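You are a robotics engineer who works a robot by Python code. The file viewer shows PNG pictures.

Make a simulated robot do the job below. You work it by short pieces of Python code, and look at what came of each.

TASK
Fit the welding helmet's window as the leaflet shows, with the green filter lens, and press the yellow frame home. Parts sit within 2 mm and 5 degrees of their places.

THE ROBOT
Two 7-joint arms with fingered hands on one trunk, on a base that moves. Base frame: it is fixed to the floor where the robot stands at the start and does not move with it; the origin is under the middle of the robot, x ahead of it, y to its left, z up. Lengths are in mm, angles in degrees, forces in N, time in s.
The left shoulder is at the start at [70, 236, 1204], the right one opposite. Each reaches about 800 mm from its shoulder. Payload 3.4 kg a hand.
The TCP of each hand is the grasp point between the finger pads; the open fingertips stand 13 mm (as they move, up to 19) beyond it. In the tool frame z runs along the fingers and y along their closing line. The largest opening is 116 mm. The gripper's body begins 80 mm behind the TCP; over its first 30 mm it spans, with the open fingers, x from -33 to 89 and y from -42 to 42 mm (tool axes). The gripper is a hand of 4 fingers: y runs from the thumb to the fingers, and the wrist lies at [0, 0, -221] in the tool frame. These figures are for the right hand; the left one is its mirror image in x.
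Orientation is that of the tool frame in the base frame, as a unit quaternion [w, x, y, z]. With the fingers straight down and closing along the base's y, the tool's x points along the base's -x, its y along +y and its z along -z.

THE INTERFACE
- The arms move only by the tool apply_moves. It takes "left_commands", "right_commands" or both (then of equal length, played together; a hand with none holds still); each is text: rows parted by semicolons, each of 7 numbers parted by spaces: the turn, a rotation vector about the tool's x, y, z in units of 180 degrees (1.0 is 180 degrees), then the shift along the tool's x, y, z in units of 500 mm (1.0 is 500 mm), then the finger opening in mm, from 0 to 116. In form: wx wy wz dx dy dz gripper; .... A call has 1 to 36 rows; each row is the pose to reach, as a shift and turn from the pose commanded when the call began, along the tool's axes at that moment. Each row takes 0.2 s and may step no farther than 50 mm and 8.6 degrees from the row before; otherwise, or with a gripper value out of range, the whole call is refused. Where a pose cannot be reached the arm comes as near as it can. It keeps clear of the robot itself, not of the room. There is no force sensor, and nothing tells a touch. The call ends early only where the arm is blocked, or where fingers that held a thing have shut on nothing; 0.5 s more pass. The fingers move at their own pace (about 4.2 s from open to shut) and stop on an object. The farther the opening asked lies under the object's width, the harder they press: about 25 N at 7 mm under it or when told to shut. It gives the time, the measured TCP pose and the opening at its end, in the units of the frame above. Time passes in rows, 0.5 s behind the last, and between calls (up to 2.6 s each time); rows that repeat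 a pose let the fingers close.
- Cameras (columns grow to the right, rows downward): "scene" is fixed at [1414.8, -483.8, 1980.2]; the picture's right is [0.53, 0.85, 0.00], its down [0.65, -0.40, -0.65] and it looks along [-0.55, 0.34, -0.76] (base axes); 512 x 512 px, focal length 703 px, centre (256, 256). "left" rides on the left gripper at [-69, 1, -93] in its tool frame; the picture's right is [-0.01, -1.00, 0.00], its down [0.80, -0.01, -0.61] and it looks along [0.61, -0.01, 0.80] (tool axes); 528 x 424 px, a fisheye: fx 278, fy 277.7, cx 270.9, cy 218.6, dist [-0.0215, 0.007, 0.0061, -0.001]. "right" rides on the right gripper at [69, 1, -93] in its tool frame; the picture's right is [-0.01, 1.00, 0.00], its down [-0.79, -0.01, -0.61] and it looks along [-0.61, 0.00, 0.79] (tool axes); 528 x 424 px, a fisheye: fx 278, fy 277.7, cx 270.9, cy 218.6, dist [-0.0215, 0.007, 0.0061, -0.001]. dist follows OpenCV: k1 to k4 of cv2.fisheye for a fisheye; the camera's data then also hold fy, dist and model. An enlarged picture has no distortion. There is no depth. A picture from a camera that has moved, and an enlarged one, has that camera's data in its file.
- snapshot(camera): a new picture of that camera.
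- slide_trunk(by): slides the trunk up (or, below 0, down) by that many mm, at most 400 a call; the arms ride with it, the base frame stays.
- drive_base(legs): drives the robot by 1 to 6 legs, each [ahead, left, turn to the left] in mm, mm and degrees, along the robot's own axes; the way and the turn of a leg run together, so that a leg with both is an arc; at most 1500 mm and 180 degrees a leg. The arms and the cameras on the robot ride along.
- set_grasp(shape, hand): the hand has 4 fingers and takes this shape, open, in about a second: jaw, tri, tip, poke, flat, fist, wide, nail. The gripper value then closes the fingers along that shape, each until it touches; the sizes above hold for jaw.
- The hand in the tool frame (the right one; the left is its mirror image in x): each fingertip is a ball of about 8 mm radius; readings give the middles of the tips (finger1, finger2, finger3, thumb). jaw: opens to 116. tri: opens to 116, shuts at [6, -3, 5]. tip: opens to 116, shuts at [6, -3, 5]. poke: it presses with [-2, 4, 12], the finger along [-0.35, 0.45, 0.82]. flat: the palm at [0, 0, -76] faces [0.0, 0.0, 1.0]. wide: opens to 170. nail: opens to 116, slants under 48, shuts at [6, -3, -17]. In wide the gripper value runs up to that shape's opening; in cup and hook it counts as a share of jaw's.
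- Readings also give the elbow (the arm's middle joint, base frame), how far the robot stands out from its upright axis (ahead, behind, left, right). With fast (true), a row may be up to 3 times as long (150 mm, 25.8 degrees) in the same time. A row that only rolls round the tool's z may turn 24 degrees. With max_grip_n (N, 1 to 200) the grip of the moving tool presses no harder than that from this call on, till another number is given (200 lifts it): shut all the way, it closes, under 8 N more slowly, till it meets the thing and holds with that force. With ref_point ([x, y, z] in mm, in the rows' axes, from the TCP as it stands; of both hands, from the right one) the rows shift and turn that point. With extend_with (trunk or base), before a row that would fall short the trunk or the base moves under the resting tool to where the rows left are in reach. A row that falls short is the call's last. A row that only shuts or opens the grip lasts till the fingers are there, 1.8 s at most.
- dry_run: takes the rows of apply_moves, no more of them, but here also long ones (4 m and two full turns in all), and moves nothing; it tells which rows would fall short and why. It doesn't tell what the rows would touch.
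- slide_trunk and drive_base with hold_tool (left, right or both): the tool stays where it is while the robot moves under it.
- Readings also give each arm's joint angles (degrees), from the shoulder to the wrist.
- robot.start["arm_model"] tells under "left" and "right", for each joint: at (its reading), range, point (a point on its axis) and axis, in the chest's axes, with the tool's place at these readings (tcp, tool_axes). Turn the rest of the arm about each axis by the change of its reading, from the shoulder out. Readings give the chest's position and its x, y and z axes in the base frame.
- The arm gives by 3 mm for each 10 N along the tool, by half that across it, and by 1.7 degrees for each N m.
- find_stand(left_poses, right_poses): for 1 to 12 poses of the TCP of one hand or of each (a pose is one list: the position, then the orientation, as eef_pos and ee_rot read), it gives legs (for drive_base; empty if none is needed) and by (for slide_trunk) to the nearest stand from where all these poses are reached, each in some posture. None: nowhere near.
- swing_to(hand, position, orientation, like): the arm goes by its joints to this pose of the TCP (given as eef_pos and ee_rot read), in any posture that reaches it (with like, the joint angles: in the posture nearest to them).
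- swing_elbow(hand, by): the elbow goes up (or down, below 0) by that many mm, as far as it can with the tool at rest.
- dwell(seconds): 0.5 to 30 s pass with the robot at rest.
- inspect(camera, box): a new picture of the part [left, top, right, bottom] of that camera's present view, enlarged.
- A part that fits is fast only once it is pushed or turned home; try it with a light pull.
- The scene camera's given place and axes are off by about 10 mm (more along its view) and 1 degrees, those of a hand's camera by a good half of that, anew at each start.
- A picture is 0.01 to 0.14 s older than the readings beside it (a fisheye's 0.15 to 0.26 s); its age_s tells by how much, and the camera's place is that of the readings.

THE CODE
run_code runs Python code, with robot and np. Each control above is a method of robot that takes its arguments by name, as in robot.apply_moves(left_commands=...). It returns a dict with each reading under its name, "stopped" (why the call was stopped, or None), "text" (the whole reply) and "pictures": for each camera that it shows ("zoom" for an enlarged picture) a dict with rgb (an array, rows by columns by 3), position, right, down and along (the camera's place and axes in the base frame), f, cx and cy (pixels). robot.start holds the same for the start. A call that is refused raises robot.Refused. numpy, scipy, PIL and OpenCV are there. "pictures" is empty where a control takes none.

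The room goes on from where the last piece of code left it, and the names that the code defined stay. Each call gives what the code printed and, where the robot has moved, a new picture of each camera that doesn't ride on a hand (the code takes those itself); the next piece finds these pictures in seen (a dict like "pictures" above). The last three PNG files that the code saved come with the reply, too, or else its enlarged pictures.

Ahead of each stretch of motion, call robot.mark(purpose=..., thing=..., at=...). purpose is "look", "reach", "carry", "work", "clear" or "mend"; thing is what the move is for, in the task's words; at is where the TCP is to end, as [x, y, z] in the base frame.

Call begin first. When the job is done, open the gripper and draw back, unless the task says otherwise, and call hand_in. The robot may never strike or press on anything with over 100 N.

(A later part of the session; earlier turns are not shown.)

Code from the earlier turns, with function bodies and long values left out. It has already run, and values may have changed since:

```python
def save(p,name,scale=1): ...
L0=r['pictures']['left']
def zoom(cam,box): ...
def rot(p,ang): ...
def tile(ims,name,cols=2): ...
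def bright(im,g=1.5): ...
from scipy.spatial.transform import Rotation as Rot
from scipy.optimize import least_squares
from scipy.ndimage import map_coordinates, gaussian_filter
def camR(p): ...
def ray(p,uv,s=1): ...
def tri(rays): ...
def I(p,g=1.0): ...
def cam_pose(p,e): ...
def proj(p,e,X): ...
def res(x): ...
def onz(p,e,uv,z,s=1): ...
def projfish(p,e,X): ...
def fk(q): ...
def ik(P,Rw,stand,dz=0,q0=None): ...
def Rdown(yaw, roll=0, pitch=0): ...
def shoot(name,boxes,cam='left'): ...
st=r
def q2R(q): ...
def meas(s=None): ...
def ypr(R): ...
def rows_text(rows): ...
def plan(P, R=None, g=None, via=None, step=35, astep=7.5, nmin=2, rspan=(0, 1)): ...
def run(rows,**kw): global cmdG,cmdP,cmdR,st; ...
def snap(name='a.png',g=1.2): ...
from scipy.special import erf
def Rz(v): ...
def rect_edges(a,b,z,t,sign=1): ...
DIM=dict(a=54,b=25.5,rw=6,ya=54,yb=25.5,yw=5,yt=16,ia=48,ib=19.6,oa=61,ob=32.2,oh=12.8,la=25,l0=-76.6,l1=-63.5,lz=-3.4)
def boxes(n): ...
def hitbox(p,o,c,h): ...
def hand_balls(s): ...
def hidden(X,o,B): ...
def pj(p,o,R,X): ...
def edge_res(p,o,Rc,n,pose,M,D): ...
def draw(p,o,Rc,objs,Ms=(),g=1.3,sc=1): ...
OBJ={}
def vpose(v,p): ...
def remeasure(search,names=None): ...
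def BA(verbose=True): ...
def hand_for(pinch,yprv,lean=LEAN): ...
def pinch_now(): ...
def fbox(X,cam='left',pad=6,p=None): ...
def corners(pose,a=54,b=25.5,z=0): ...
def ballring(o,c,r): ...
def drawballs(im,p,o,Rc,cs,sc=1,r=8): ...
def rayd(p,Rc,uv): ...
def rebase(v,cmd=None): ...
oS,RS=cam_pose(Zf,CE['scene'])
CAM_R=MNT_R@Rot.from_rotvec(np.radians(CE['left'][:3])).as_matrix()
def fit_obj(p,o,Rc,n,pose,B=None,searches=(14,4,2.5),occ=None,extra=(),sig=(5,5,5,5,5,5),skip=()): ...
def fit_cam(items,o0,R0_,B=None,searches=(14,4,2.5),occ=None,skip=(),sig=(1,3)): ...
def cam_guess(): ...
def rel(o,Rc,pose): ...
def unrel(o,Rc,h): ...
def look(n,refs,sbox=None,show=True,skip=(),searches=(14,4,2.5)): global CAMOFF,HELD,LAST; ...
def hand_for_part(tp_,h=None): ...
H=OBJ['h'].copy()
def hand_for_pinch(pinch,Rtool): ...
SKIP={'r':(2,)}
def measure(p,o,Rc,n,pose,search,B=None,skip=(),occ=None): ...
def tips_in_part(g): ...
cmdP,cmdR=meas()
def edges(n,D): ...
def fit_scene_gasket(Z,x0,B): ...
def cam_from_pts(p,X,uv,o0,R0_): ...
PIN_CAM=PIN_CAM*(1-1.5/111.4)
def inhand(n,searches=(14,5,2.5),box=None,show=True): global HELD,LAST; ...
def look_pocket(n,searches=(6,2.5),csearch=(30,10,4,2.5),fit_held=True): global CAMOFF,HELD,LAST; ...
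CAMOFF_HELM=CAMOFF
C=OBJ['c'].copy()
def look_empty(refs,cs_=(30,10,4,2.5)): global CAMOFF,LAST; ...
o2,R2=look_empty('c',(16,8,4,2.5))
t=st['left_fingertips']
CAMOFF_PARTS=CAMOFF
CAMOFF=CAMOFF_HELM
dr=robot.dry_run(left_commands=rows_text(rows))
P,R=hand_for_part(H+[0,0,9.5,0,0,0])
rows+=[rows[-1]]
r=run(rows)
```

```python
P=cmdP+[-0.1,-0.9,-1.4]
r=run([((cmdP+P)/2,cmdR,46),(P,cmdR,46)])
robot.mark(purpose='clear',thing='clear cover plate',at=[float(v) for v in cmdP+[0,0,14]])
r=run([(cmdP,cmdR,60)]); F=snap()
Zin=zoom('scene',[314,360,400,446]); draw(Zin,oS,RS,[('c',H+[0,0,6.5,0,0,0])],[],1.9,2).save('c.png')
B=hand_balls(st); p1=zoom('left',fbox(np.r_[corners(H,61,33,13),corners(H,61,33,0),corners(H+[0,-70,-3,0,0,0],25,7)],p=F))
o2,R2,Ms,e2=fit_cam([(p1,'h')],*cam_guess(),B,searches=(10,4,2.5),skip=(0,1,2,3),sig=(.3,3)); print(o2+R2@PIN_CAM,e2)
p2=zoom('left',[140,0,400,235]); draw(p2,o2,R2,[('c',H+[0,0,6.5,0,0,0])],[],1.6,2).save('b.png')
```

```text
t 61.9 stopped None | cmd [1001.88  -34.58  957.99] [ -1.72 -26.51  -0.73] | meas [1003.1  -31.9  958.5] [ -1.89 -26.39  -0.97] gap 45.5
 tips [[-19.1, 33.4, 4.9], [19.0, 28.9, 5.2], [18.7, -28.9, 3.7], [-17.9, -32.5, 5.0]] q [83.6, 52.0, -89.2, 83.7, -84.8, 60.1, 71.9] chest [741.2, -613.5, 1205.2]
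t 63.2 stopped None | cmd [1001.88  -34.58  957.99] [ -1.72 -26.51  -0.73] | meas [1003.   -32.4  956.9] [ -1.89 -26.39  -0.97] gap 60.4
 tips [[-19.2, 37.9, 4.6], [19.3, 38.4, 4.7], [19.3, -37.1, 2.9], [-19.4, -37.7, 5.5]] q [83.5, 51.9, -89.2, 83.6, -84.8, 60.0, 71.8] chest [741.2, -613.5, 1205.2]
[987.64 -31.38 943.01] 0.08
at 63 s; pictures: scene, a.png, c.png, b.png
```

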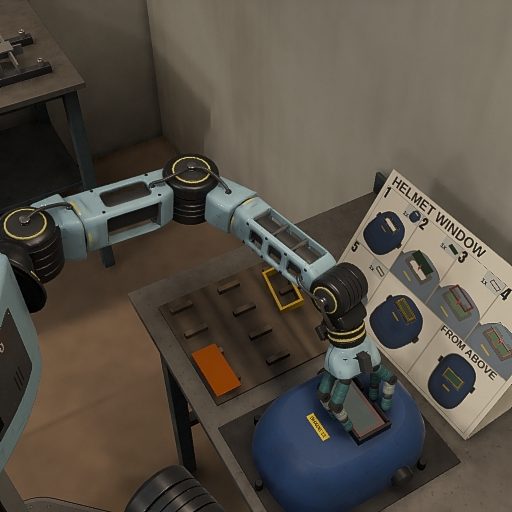

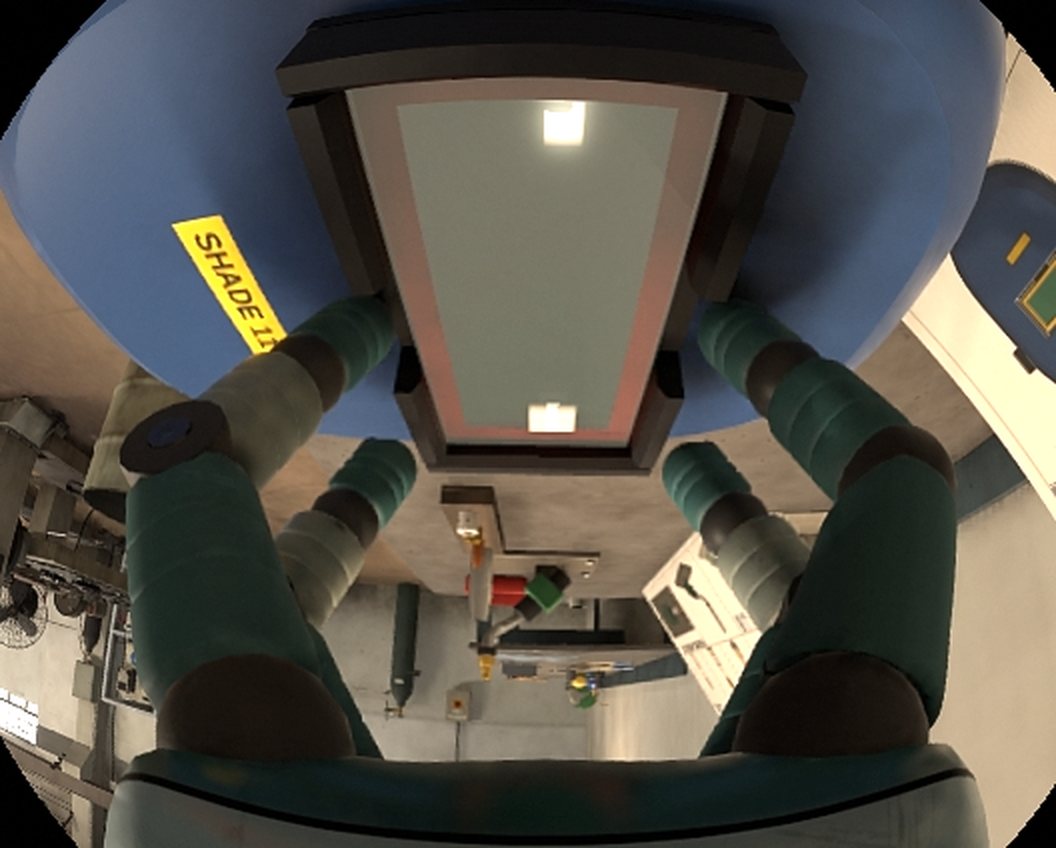

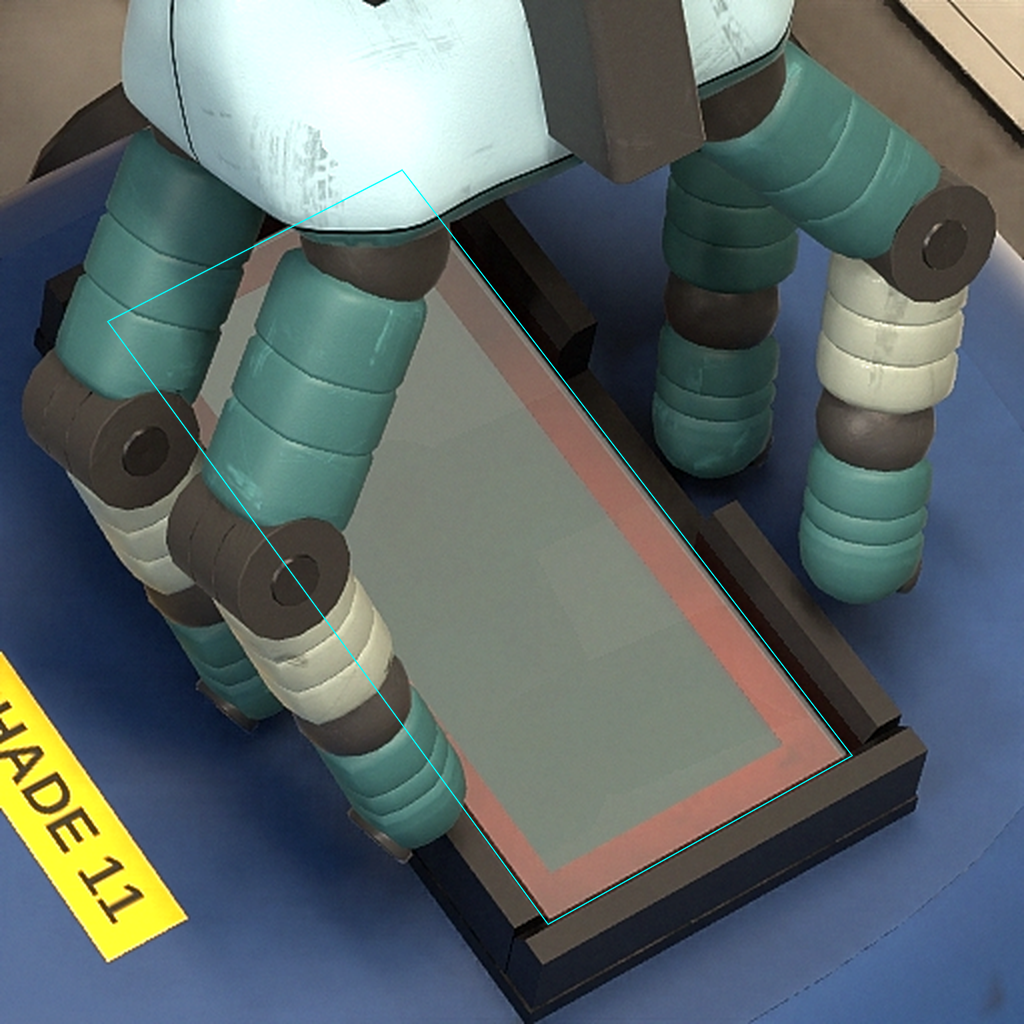

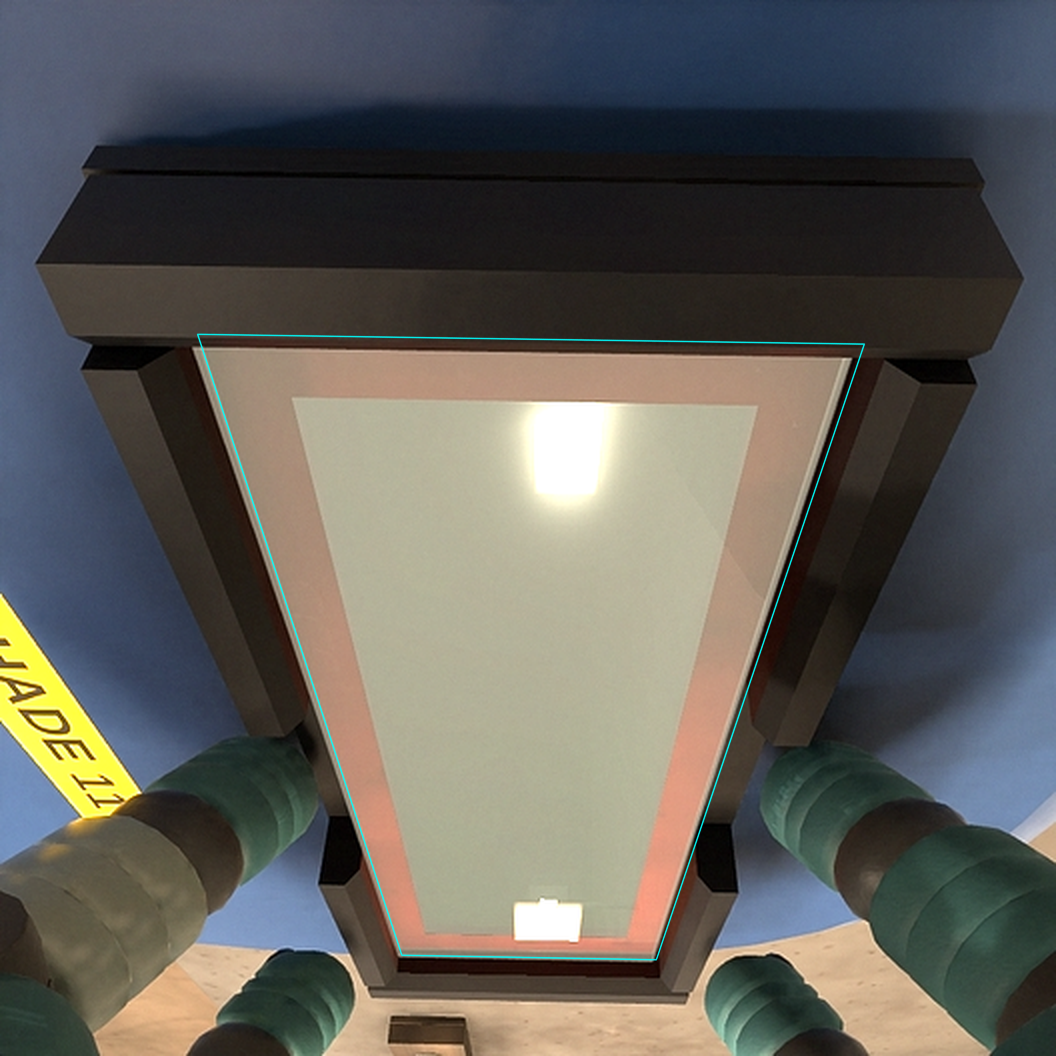

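```python
CAMOFF_HELM=(cmdR.T@(o2-cmdP), cmdR.T@R2); CAMOFF=CAMOFF_PARTS
Y=OBJ['y']; Ry=Rz(Y[3:]); RG=Ry@Rdown(0); PG=Y[:3]+Ry@[-18.9,0,-1.2]
P,R=hand_for_pinch(PG+Ry[:,2]*20,RG)
robot.mark(purpose='reach',thing='yellow frame',at=[float(v) for v in P-Ry[:,2]*20])
rows=plan(P,R,66,via=[cmdP+[0,0,85],P+[50,-30,150]],step=38,rspan=(.06,1)); rows[0]=(cmdP+[0,0,11],cmdR,62); rows+=[rows[-1]]
print(np.array([r_[0] for r_ in rows]).round(0).T)
dr=robot.dry_run(left_commands=rows_text(rows)); print(dr['text'])
def tips_in_part(g):
    Rt=LAST['R']@CAM_R.T; pc=LAST['o']+LAST['R']@PIN_CAM
    for i in range(4): 
        X=pc+Rt@[0 if i in(0,3) else 37.8,st['left_fingertips'][i][1],0]; print('tip',i,X,Rz(g[3:]).T@(X-g[:3]))
if 'every row is in reach' in dr['text']:
    r=run(rows,max_grip_n=25); o2,R2=look_empty('y',(20,8,4,2.5))
    Zin=zoom('scene',[312,365,396,449])
    gi,Mi,e=fit_obj(Zin,oS,RS,'c',H+[0,-.5,6.5,0,0,0],searches=(5,2.5),sig=(2,2,.05,1,.5,.5)); print('clear in pocket',gi-H,e,len(Mi[0]))
    draw(Zin,oS,RS,[],Mi,1.8,2).save('b.png')
```

```text
[[1002.  984.  951.  915.  879.  843.  808.  773.  740.  710.  682.  659.  647.  643.  643.]
 [ -35.  -32.  -26.  -20.  -14.   -8.   -1.    6.   13.   21.   28.   36.   40.   43.   43.]
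 [ 969.  988. 1002. 1006. 1006. 1002.  994.  984.  969.  951.  928.  901.  880.  869.  869.]]
every row is in reach
left fingertips at the last pose, as now bent (base frame): [[618.0, 14.0, 855.0], [655.0, 6.0, 855.0], [670.0, 77.0, 875.0], [633.0, 86.0, 874.0]]
t 67.1 stopped None | cmd [643.04  42.73 868.81] [-12.25  -0.27  14.91] | meas [644.7  44.8 867.8] [-12.2   -0.36  15.06] gap 66.2
 tips [[-18.8, 40.9, 4.9], [18.6, 40.9, 5.0], [19.1, -40.0, 4.3], [-19.0, -41.4, 4.6]] q [74.6, 96.1, -96.7, 103.2, -104.9, 56.9, 45.5] chest [739.9, -613.3, 1200.7]
pinch [624.48  48.16 869.19] [-12.72   0.74  15.57] guess [625.16  50.99 863.59] 0.42 [62]
tip 0 [615.66   9.76 858.22] [-19.44 -42.23  24.75]
tip 1 [652.53   1.43 857.73] [ 18.36 -42.68  24.32]
tip 2 [669.97  77.39 879.44] [19.31 38.22 24.76]
tip 3 [633.4   87.03 880.3 ] [-18.47  40.06  25.19]
clear in pocket [-0.79 -0.72  6.5  -0.46 -1.07  0.71] 0.08 29
at 67 s; pictures: scene, a.png, c.png, b.png
```

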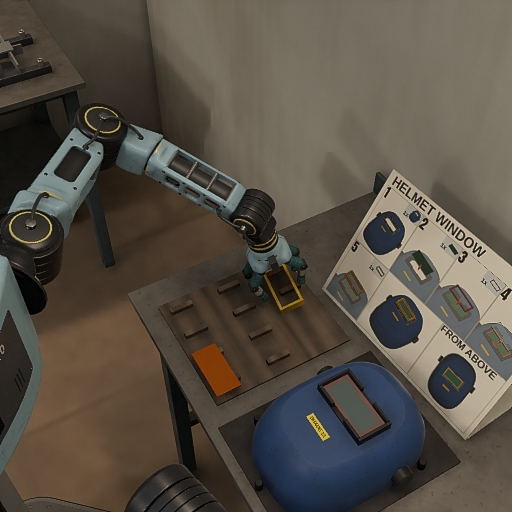

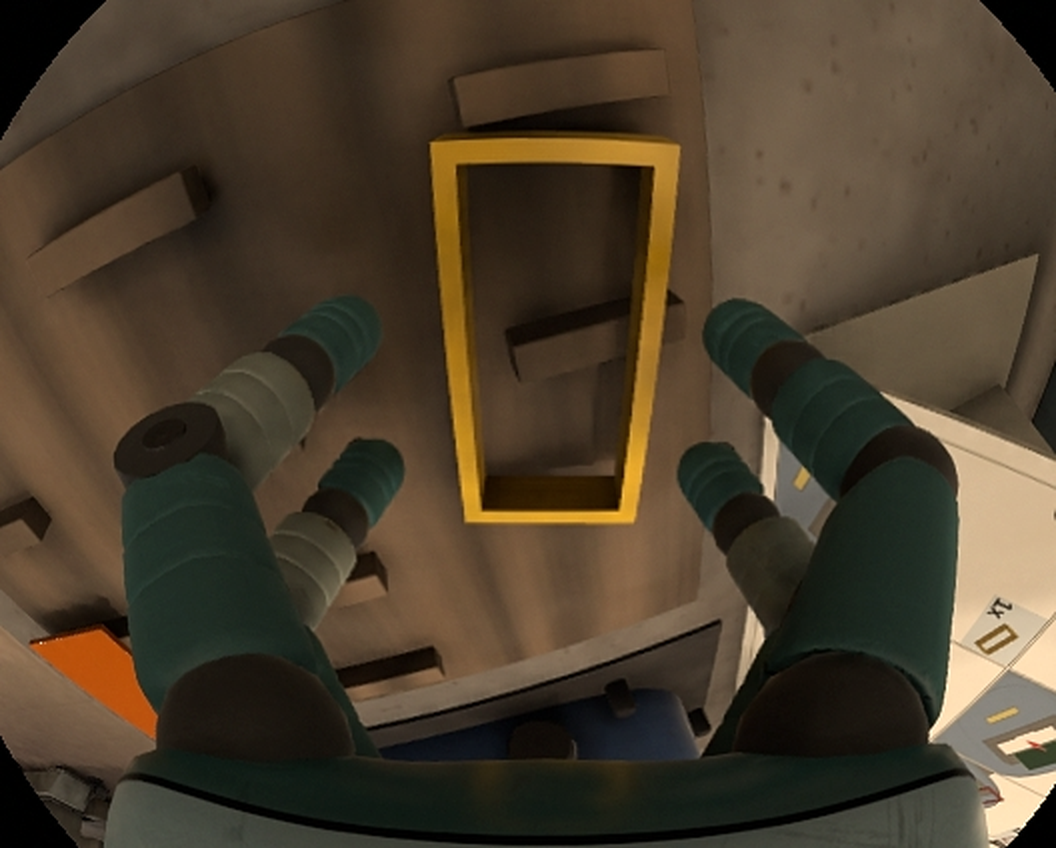

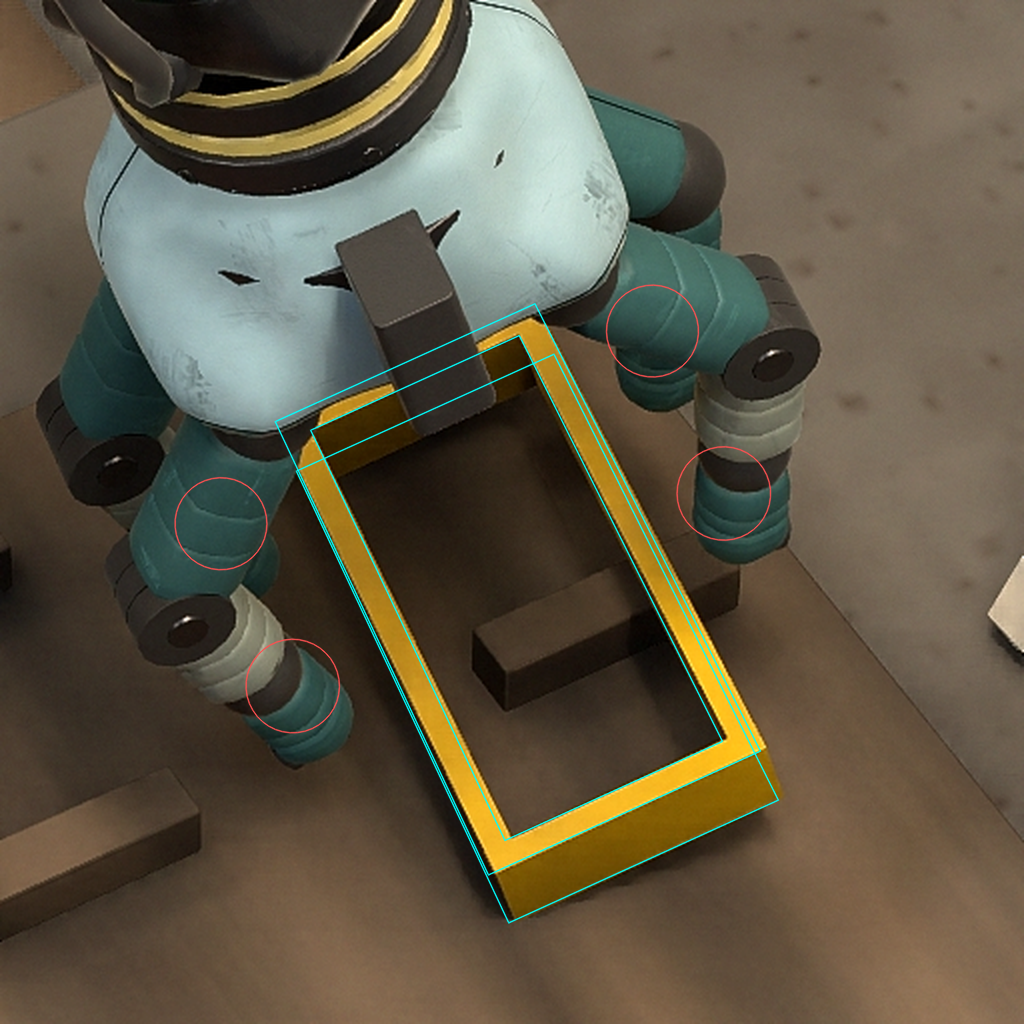

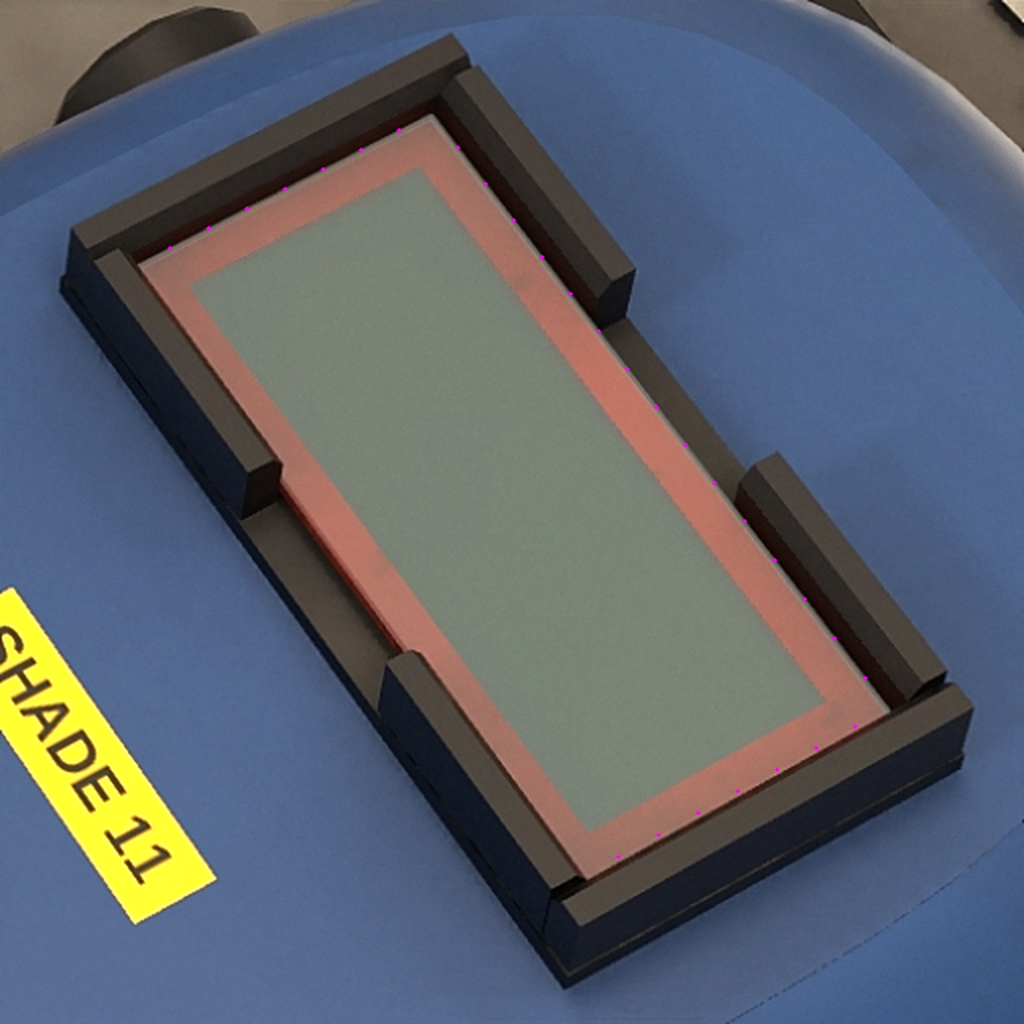

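```python
def pf_(o,Rc,X): return projfish(dict(L0,position=o,right=Rc[:,0],down=Rc[:,1],along=Rc[:,2]),np.zeros(6),X)[0]*2
def cam_from_fish(X,uv,o0,R0_):
    def f(x): return np.r_[(pf_(o0+R0_@x[3:],R0_@Rot.from_rotvec(np.radians(x[:3])).as_matrix(),X)-np.array(uv)).ravel(),x[:3]*2]
    s=least_squares(f,np.zeros(6)); print(s.x,s.fun); return o0+R0_@s.x[3:],R0_@Rot.from_rotvec(np.radians(s.x[:3])).as_matrix()
CAMOFF=CAMOFF_PARTS; SKIP['y']=(8,9,10,11)
o9,R9=cam_from_fish(corners(Y),[(431,143),(680,146),(465,521),(635,523)],*cam_guess())
CAMOFF=(cmdR.T@(o9-cmdP), cmdR.T@R9)
o2,R2=look_empty('y',(4,3,3,2))
```

```text
[-0.44 -0.49  0.14 -1.54 -1.17  0.85] [ 0.44 -0.41 -0.22 -0.12  0.73  0.95 -1.12 -0.26 -0.88 -0.97  0.28]
pinch [625.17  48.91 861.54] [-12.87  -0.41  15.06] guess [625.08  48.91 861.98] 0.03 [80]
tip 0 [616.45  10.39 850.91] [-18.81 -43.4   17.5 ]
tip 1 [653.3    1.97 851.18] [ 18.99 -43.74  17.83]
tip 2 [670.55  78.16 872.2 ] [19.71 37.16 17.54]
tip 3 [634.    87.9  872.29] [-18.08  38.9   17.21]
at 67 s; pictures: a.png, b.png, c.png
```

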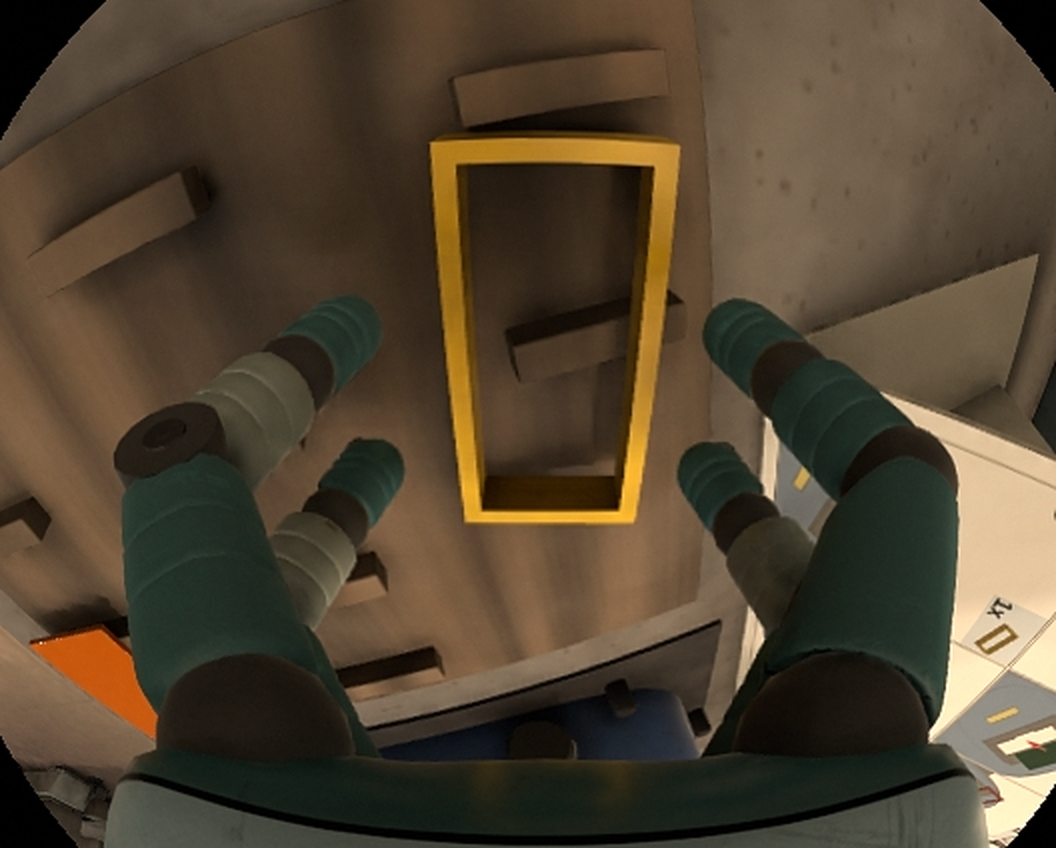

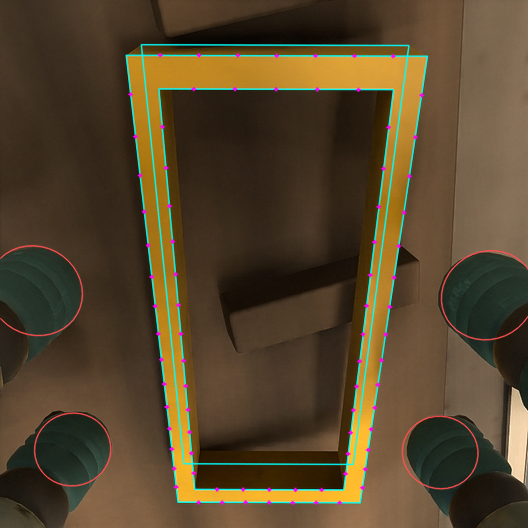

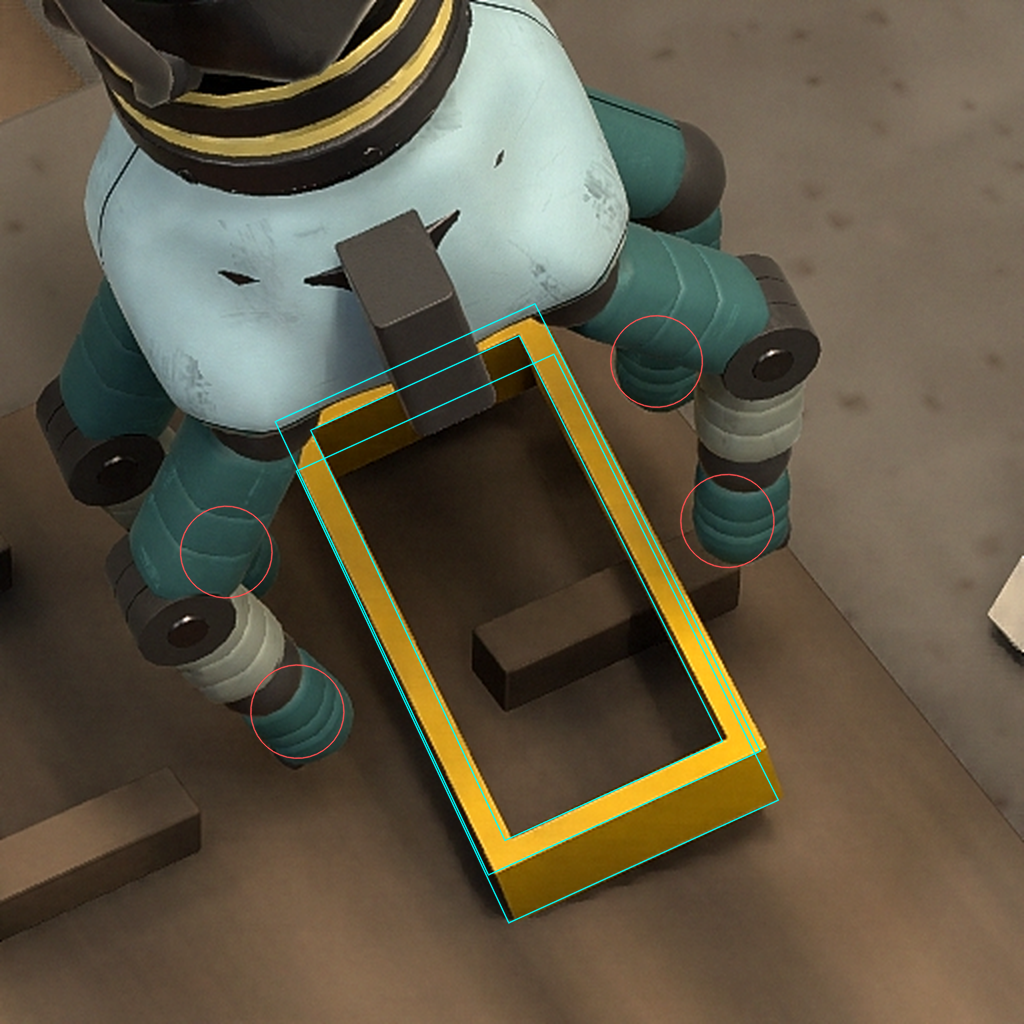

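```python
PG=Y[:3]+Ry@[-18.9,0,-1.6]
P,R=hand_for_pinch(PG,RG)
rows=plan(P,R,59,step=7); rows+=[rows[-1]]
r=run(rows); o2,R2=look_empty('y',(9,5,3,2))
pl=Ry.T@(o2+R2@PIN_CAM-Y[:3]); print(pl)
if -3<pl[2]<-0.2 and abs(pl[1])<2:
    HELD=rel(o2,R2,Y)
    r=run([(cmdP,cmdR,44)]*2); g1=inhand('y',searches=(9,4,2))
```

```text
t 68.3 stopped None | cmd [644.28  50.22 851.06] [-11.63   0.08  15.11] | meas [644.8  52.3 850.8] [-11.66   0.25  14.88] gap 58.6
 tips [[-19.1, 37.0, 4.7], [19.4, 37.1, 4.8], [18.8, -37.0, 4.6], [-18.7, -36.7, 5.0]] q [73.2, 93.5, -97.7, 100.0, -105.5, 54.7, 46.3] chest [739.9, -613.1, 1200.7]
pinch [622.58  56.5  847.43] [-12.4    0.03  15.18] guess [626.32  56.24 843.91] 0.05 [67]
tip 0 [614.91  21.63 837.74] [-22.71 -36.59   1.99]
tip 1 [651.81  13.42 837.7 ] [ 15.08 -36.8    1.96]
tip 2 [667.17  83.26 857.1 ] [15.3  37.3   1.86]
tip 3 [630.19  91.09 857.04] [-22.5   37.11   1.89]
[-22.61   0.41   1.94]
at 68 s; pictures: scene, a.png, b.png, c.png
```

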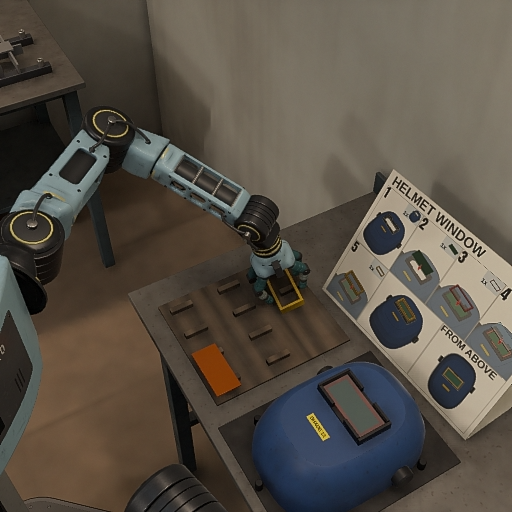

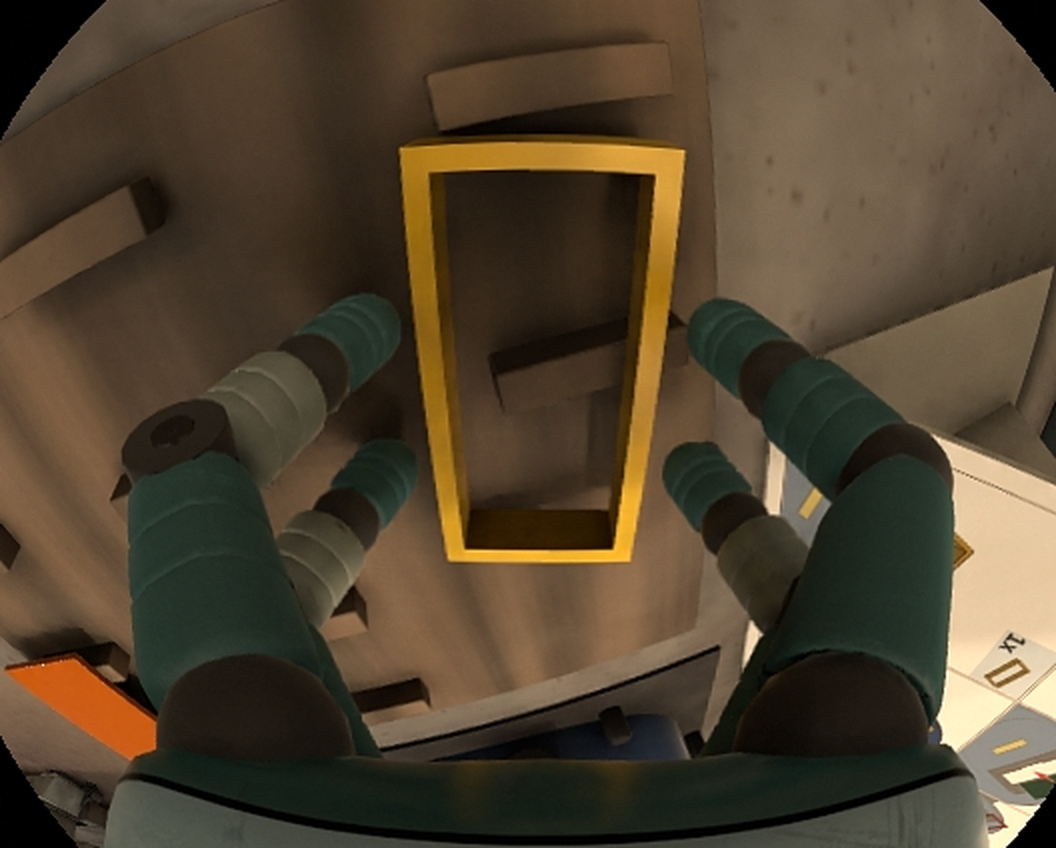

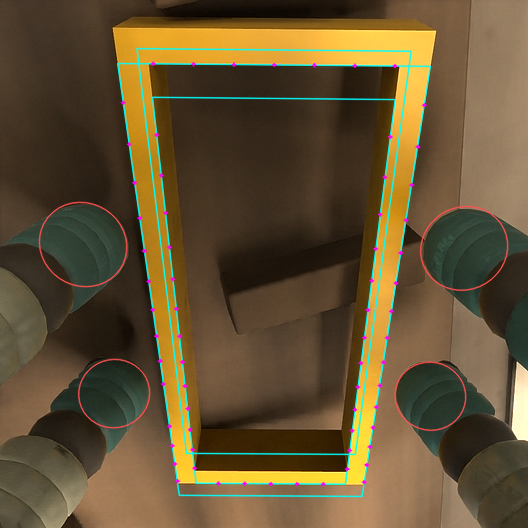

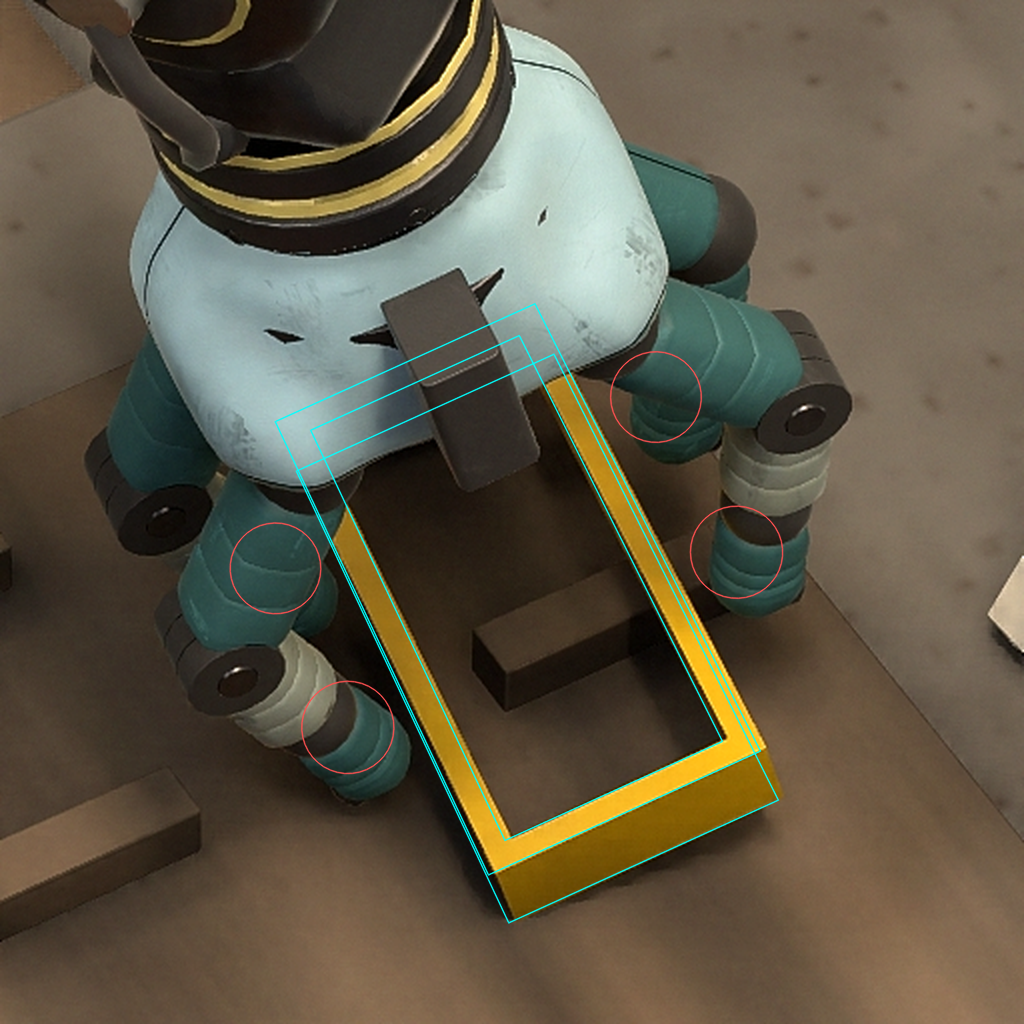

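```python
def _measure(p,o,Rc,n,pose,search,B=None,skip=(),occ=None):
    im=p['rgb'].astype(float); H_,W=im.shape[:2]; Ro=Rz(pose[3:]); out=[]; ol=Ro.T@(o-pose[:3])
    for ei,(a,b,nn,t) in enumerate(edges(n,DIM)):
        if ei in skip: continue
        a,b,nn=map(np.array,(a,b,nn)); L=np.linalg.norm(b-a); K=max(1,int(L/7))
        for u in (2.5+(np.arange(K)+.5)*(L-5)/K)/L:
            pl=a+(b-a)*u; facing=(ol-pl)@nn>0
            if t<0 and (ol-pl)@nn/np.linalg.norm(ol-pl)<0.12: continue
            if pl[2]<5 and any(hitbox(pl,ol,c,np.array(h)) for c,h in boxes(n)): continue
            X=pose[:3]+Ro@pl; e=Ro@(b-a)/L
            if (X-o)@Rc[:,2]<10: continue
            if B is not None and (hidden(X+2*e,o,B) or hidden(X-2*e,o,B)): continue
            if occ is not None and (occ(X+2*e,o) or occ(X-2*e,o)): continue
            q=pj(p,o,Rc,[X,X+e*2.5,X+Ro@nn,X-Ro[:,2]*max(t,0)])
            tv=q[1]-q[0]; nv=np.array([-tv[1],tv[0]])/np.linalg.norm(tv)
            if nv@(q[2]-q[0])<0: nv=-nv
            w=max(0,nv@(q[3]-q[0])) if facing else 0; sh=0
            if w>9 and n in 'gco': sh=w; w=0
            if w>9 and n!='r': w=0
            s=np.arange(-search-4,search+w+4.01,0.5); g=q[0]+(s+sh)[:,None,None]*nv+np.linspace(-1,1,11)[None,:,None]*tv-0.5
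            if g.min()<0 or g[...,0].max()>W-1 or g[...,1].max()>H_-1: continue
            pr=np.stack([map_coordinates(im[...,c],[g[...,1],g[...,0]],order=1).mean(1) for c in range(3)],1)
            best=(-1,0,0)
            for dl in np.arange(-search,search+.01,0.2 if search<6 else 1):
                m=(s>dl-4)&(s<dl+w+4); x=s[m]-dl; y=pr[m]
                f1=.5*(1-erf(x/1.0)); f2=.5*(1-erf((x-w)/1.0))
                tot=((y-y.mean(0))**2).sum()
                for k in ((1,) if w<0.3 else (0.2,0.45,0.7,1)[:3 if n=='y' else 4]):
                    A=np.stack([f1+k*(f2-f1),1-f2],1); co=np.linalg.solve(A.T@A,A.T@y); rr=((y-A@co)**2).sum()
                    if (n=='y' or (n=='h' and ei>=10)) and co[0,:2].sum()<co[1,:2].sum(): continue
                    sc=(tot-2.5*rr)/len(x)
                    if sc>best[0]: best=(sc,dl,rr/tot)
            if best[0]>12 and abs(best[1])<search-0.15: out.append((ei,u,*(q[0]+best[1]*nv),best[1]))
    return np.array(out).reshape(-1,5)
o9,R9=cam_from_fish(corners(Y),[(400,149),(686,151),(448,560),(631,562)],*cam_guess())
CAMOFF=(cmdR.T@(o9-cmdP), cmdR.T@R9)
o2,R2=look_empty('y',(6,3,3,2))
pl=Ry.T@(o2+R2@PIN_CAM-Y[:3]); print(pl)
if -3.2<pl[2]<-0.2 and abs(pl[1])<2:
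    HELD=rel(o2,R2,Y)
    r=run([(cmdP,cmdR,44)]*2); g1=inhand('y',searches=(9,4,2))
```

```text
[-0.29 -0.12 -0.06  0.15  3.35  3.13] [ 0.1  -0.4  -0.17  0.03  0.9   0.52 -0.86 -0.03 -0.57 -0.24 -0.13]
pinch [627.54  55.44 847.46] [-12.4    0.05  15.07] guess [627.52  55.44 847.17] 0.04 [79]
tip 0 [619.86  20.55 837.84] [-17.64 -36.57   2.08]
tip 1 [656.76  12.34 837.77] [ 20.16 -36.78   2.03]
tip 2 [672.14  82.22 857.04] [20.38 37.32  1.78]
tip 3 [635.16  90.05 857.  ] [-17.42  37.13   1.83]
[-17.53   0.43   1.96]
at 68 s; pictures: a.png, b.png, c.png
```

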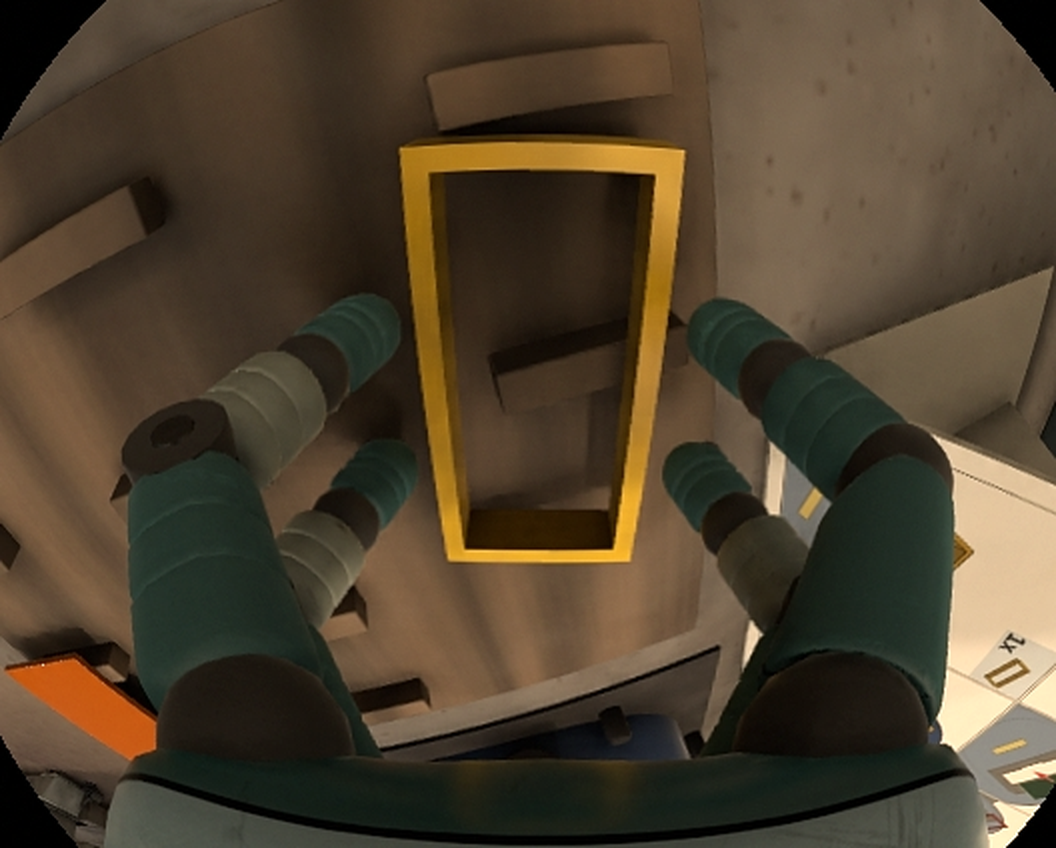

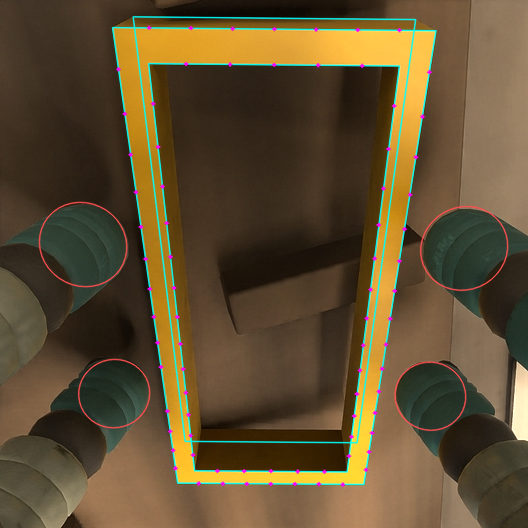

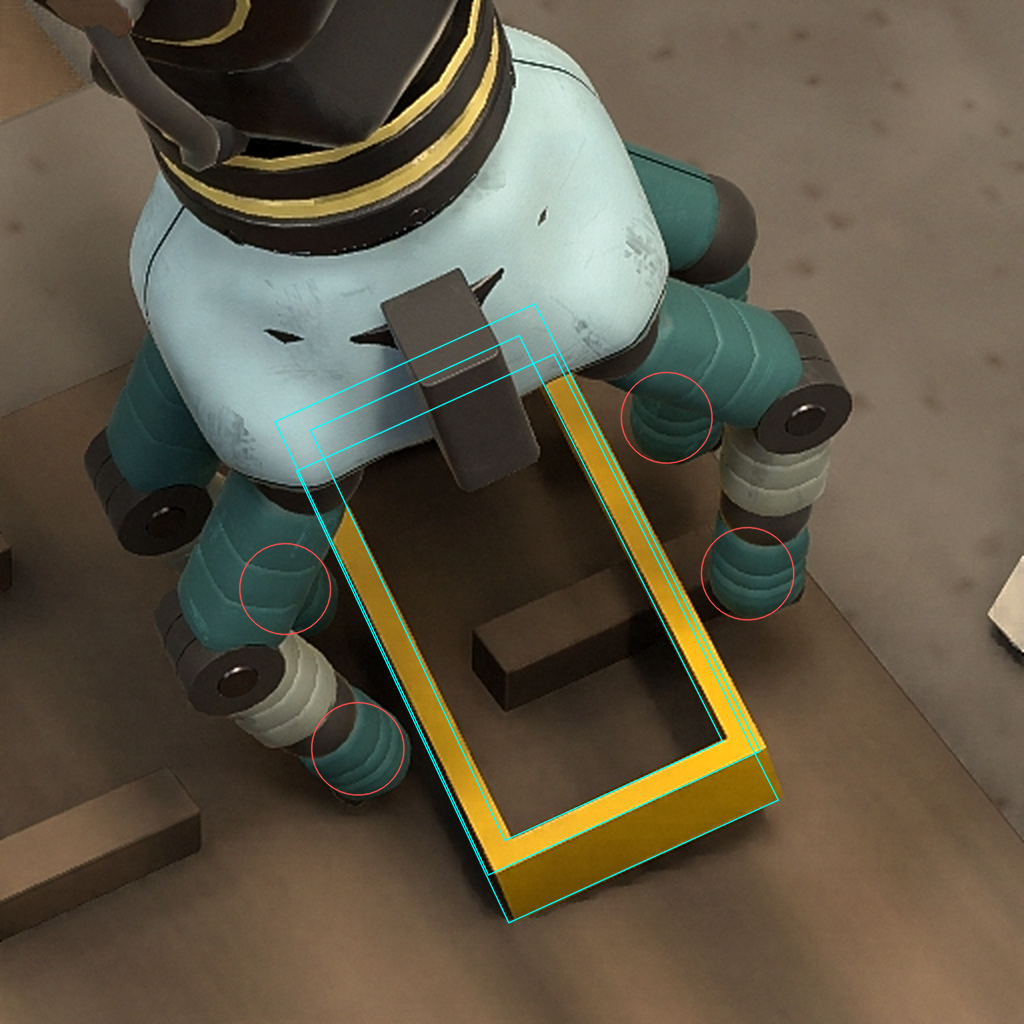

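```python
dv=Ry@[-0.8,-0.3,-3.6]
rows=plan(cmdP+dv,cmdR,56,nmin=2); rows+=[rows[-1]]
r=run(rows); o2,R2=look_empty('y',(14,5,3,2))
pl=Ry.T@(o2+R2@PIN_CAM-Y[:3]); print(pl)
if -3.5<pl[2]<-0.2 and abs(pl[1])<2:
    HELD=rel(o2,R2,Y)
    r=run([(cmdP,cmdR,44)]*2); g1=inhand('y',searches=(12,4,2))
```

```text
t 69.3 stopped None | cmd [643.65  51.03 847.51] [-11.63   0.08  15.11] | meas [645.4  53.4 848.9] [-11.68   0.14  14.89] gap 55.0
 tips [[-18.4, 33.7, 4.1], [18.6, 35.7, 3.7], [19.5, -37.1, 4.6], [-19.0, -35.7, 4.3]] q [72.8, 92.9, -97.9, 99.1, -105.3, 54.1, 46.1] chest [740.1, -613.5, 1200.7]
pinch [626.79  56.51 842.2 ] [-11.59  -0.01  15.18] guess [626.91  56.25 843.9 ] 0.04 [76]
tip 0 [620.26  24.65 833.37] [-18.13 -33.8   -3.31]
tip 1 [656.9   15.16 832.85] [ 19.69 -35.38  -3.46]
tip 2 [671.01  83.99 851.92] [18.89 37.41 -3.55]
tip 3 [633.71  90.26 851.55] [-18.89  35.6   -3.4 ]
[-18.5   -0.1   -3.35]
t 70.8 stopped None | cmd [643.65  51.03 847.51] [-11.63   0.08  15.11] | meas [644.8  53.2 847.5] [-11.68   0.15  15.01] gap 46.8
 tips [[-19.1, 30.7, 4.1], [19.2, 31.1, 4.2], [18.8, -31.1, 4.8], [-18.6, -31.7, 3.7]] q [72.8, 93.0, -98.0, 99.2, -105.4, 53.9, 46.1] chest [739.9, -613.3, 1200.7]
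in hand [644.98  51.63 846.46 -11.45  -0.05  15.29] change [ 0.28 -0.19  0.98  0.8   0.01  0.03] 0.03 72
tip 0 [620.84  27.48 834.15] [-18.87 -30.69  -4.34]
tip 1 [657.79  19.51 834.06] [ 18.92 -31.18  -4.35]
tip 2 [669.85  78.32 850.35] [19.08 31.02 -4.46]
tip 3 [632.93  86.48 850.5 ] [-18.72  31.71  -4.46]
at 71 s; pictures: scene, c.png, a.png, b.png
```

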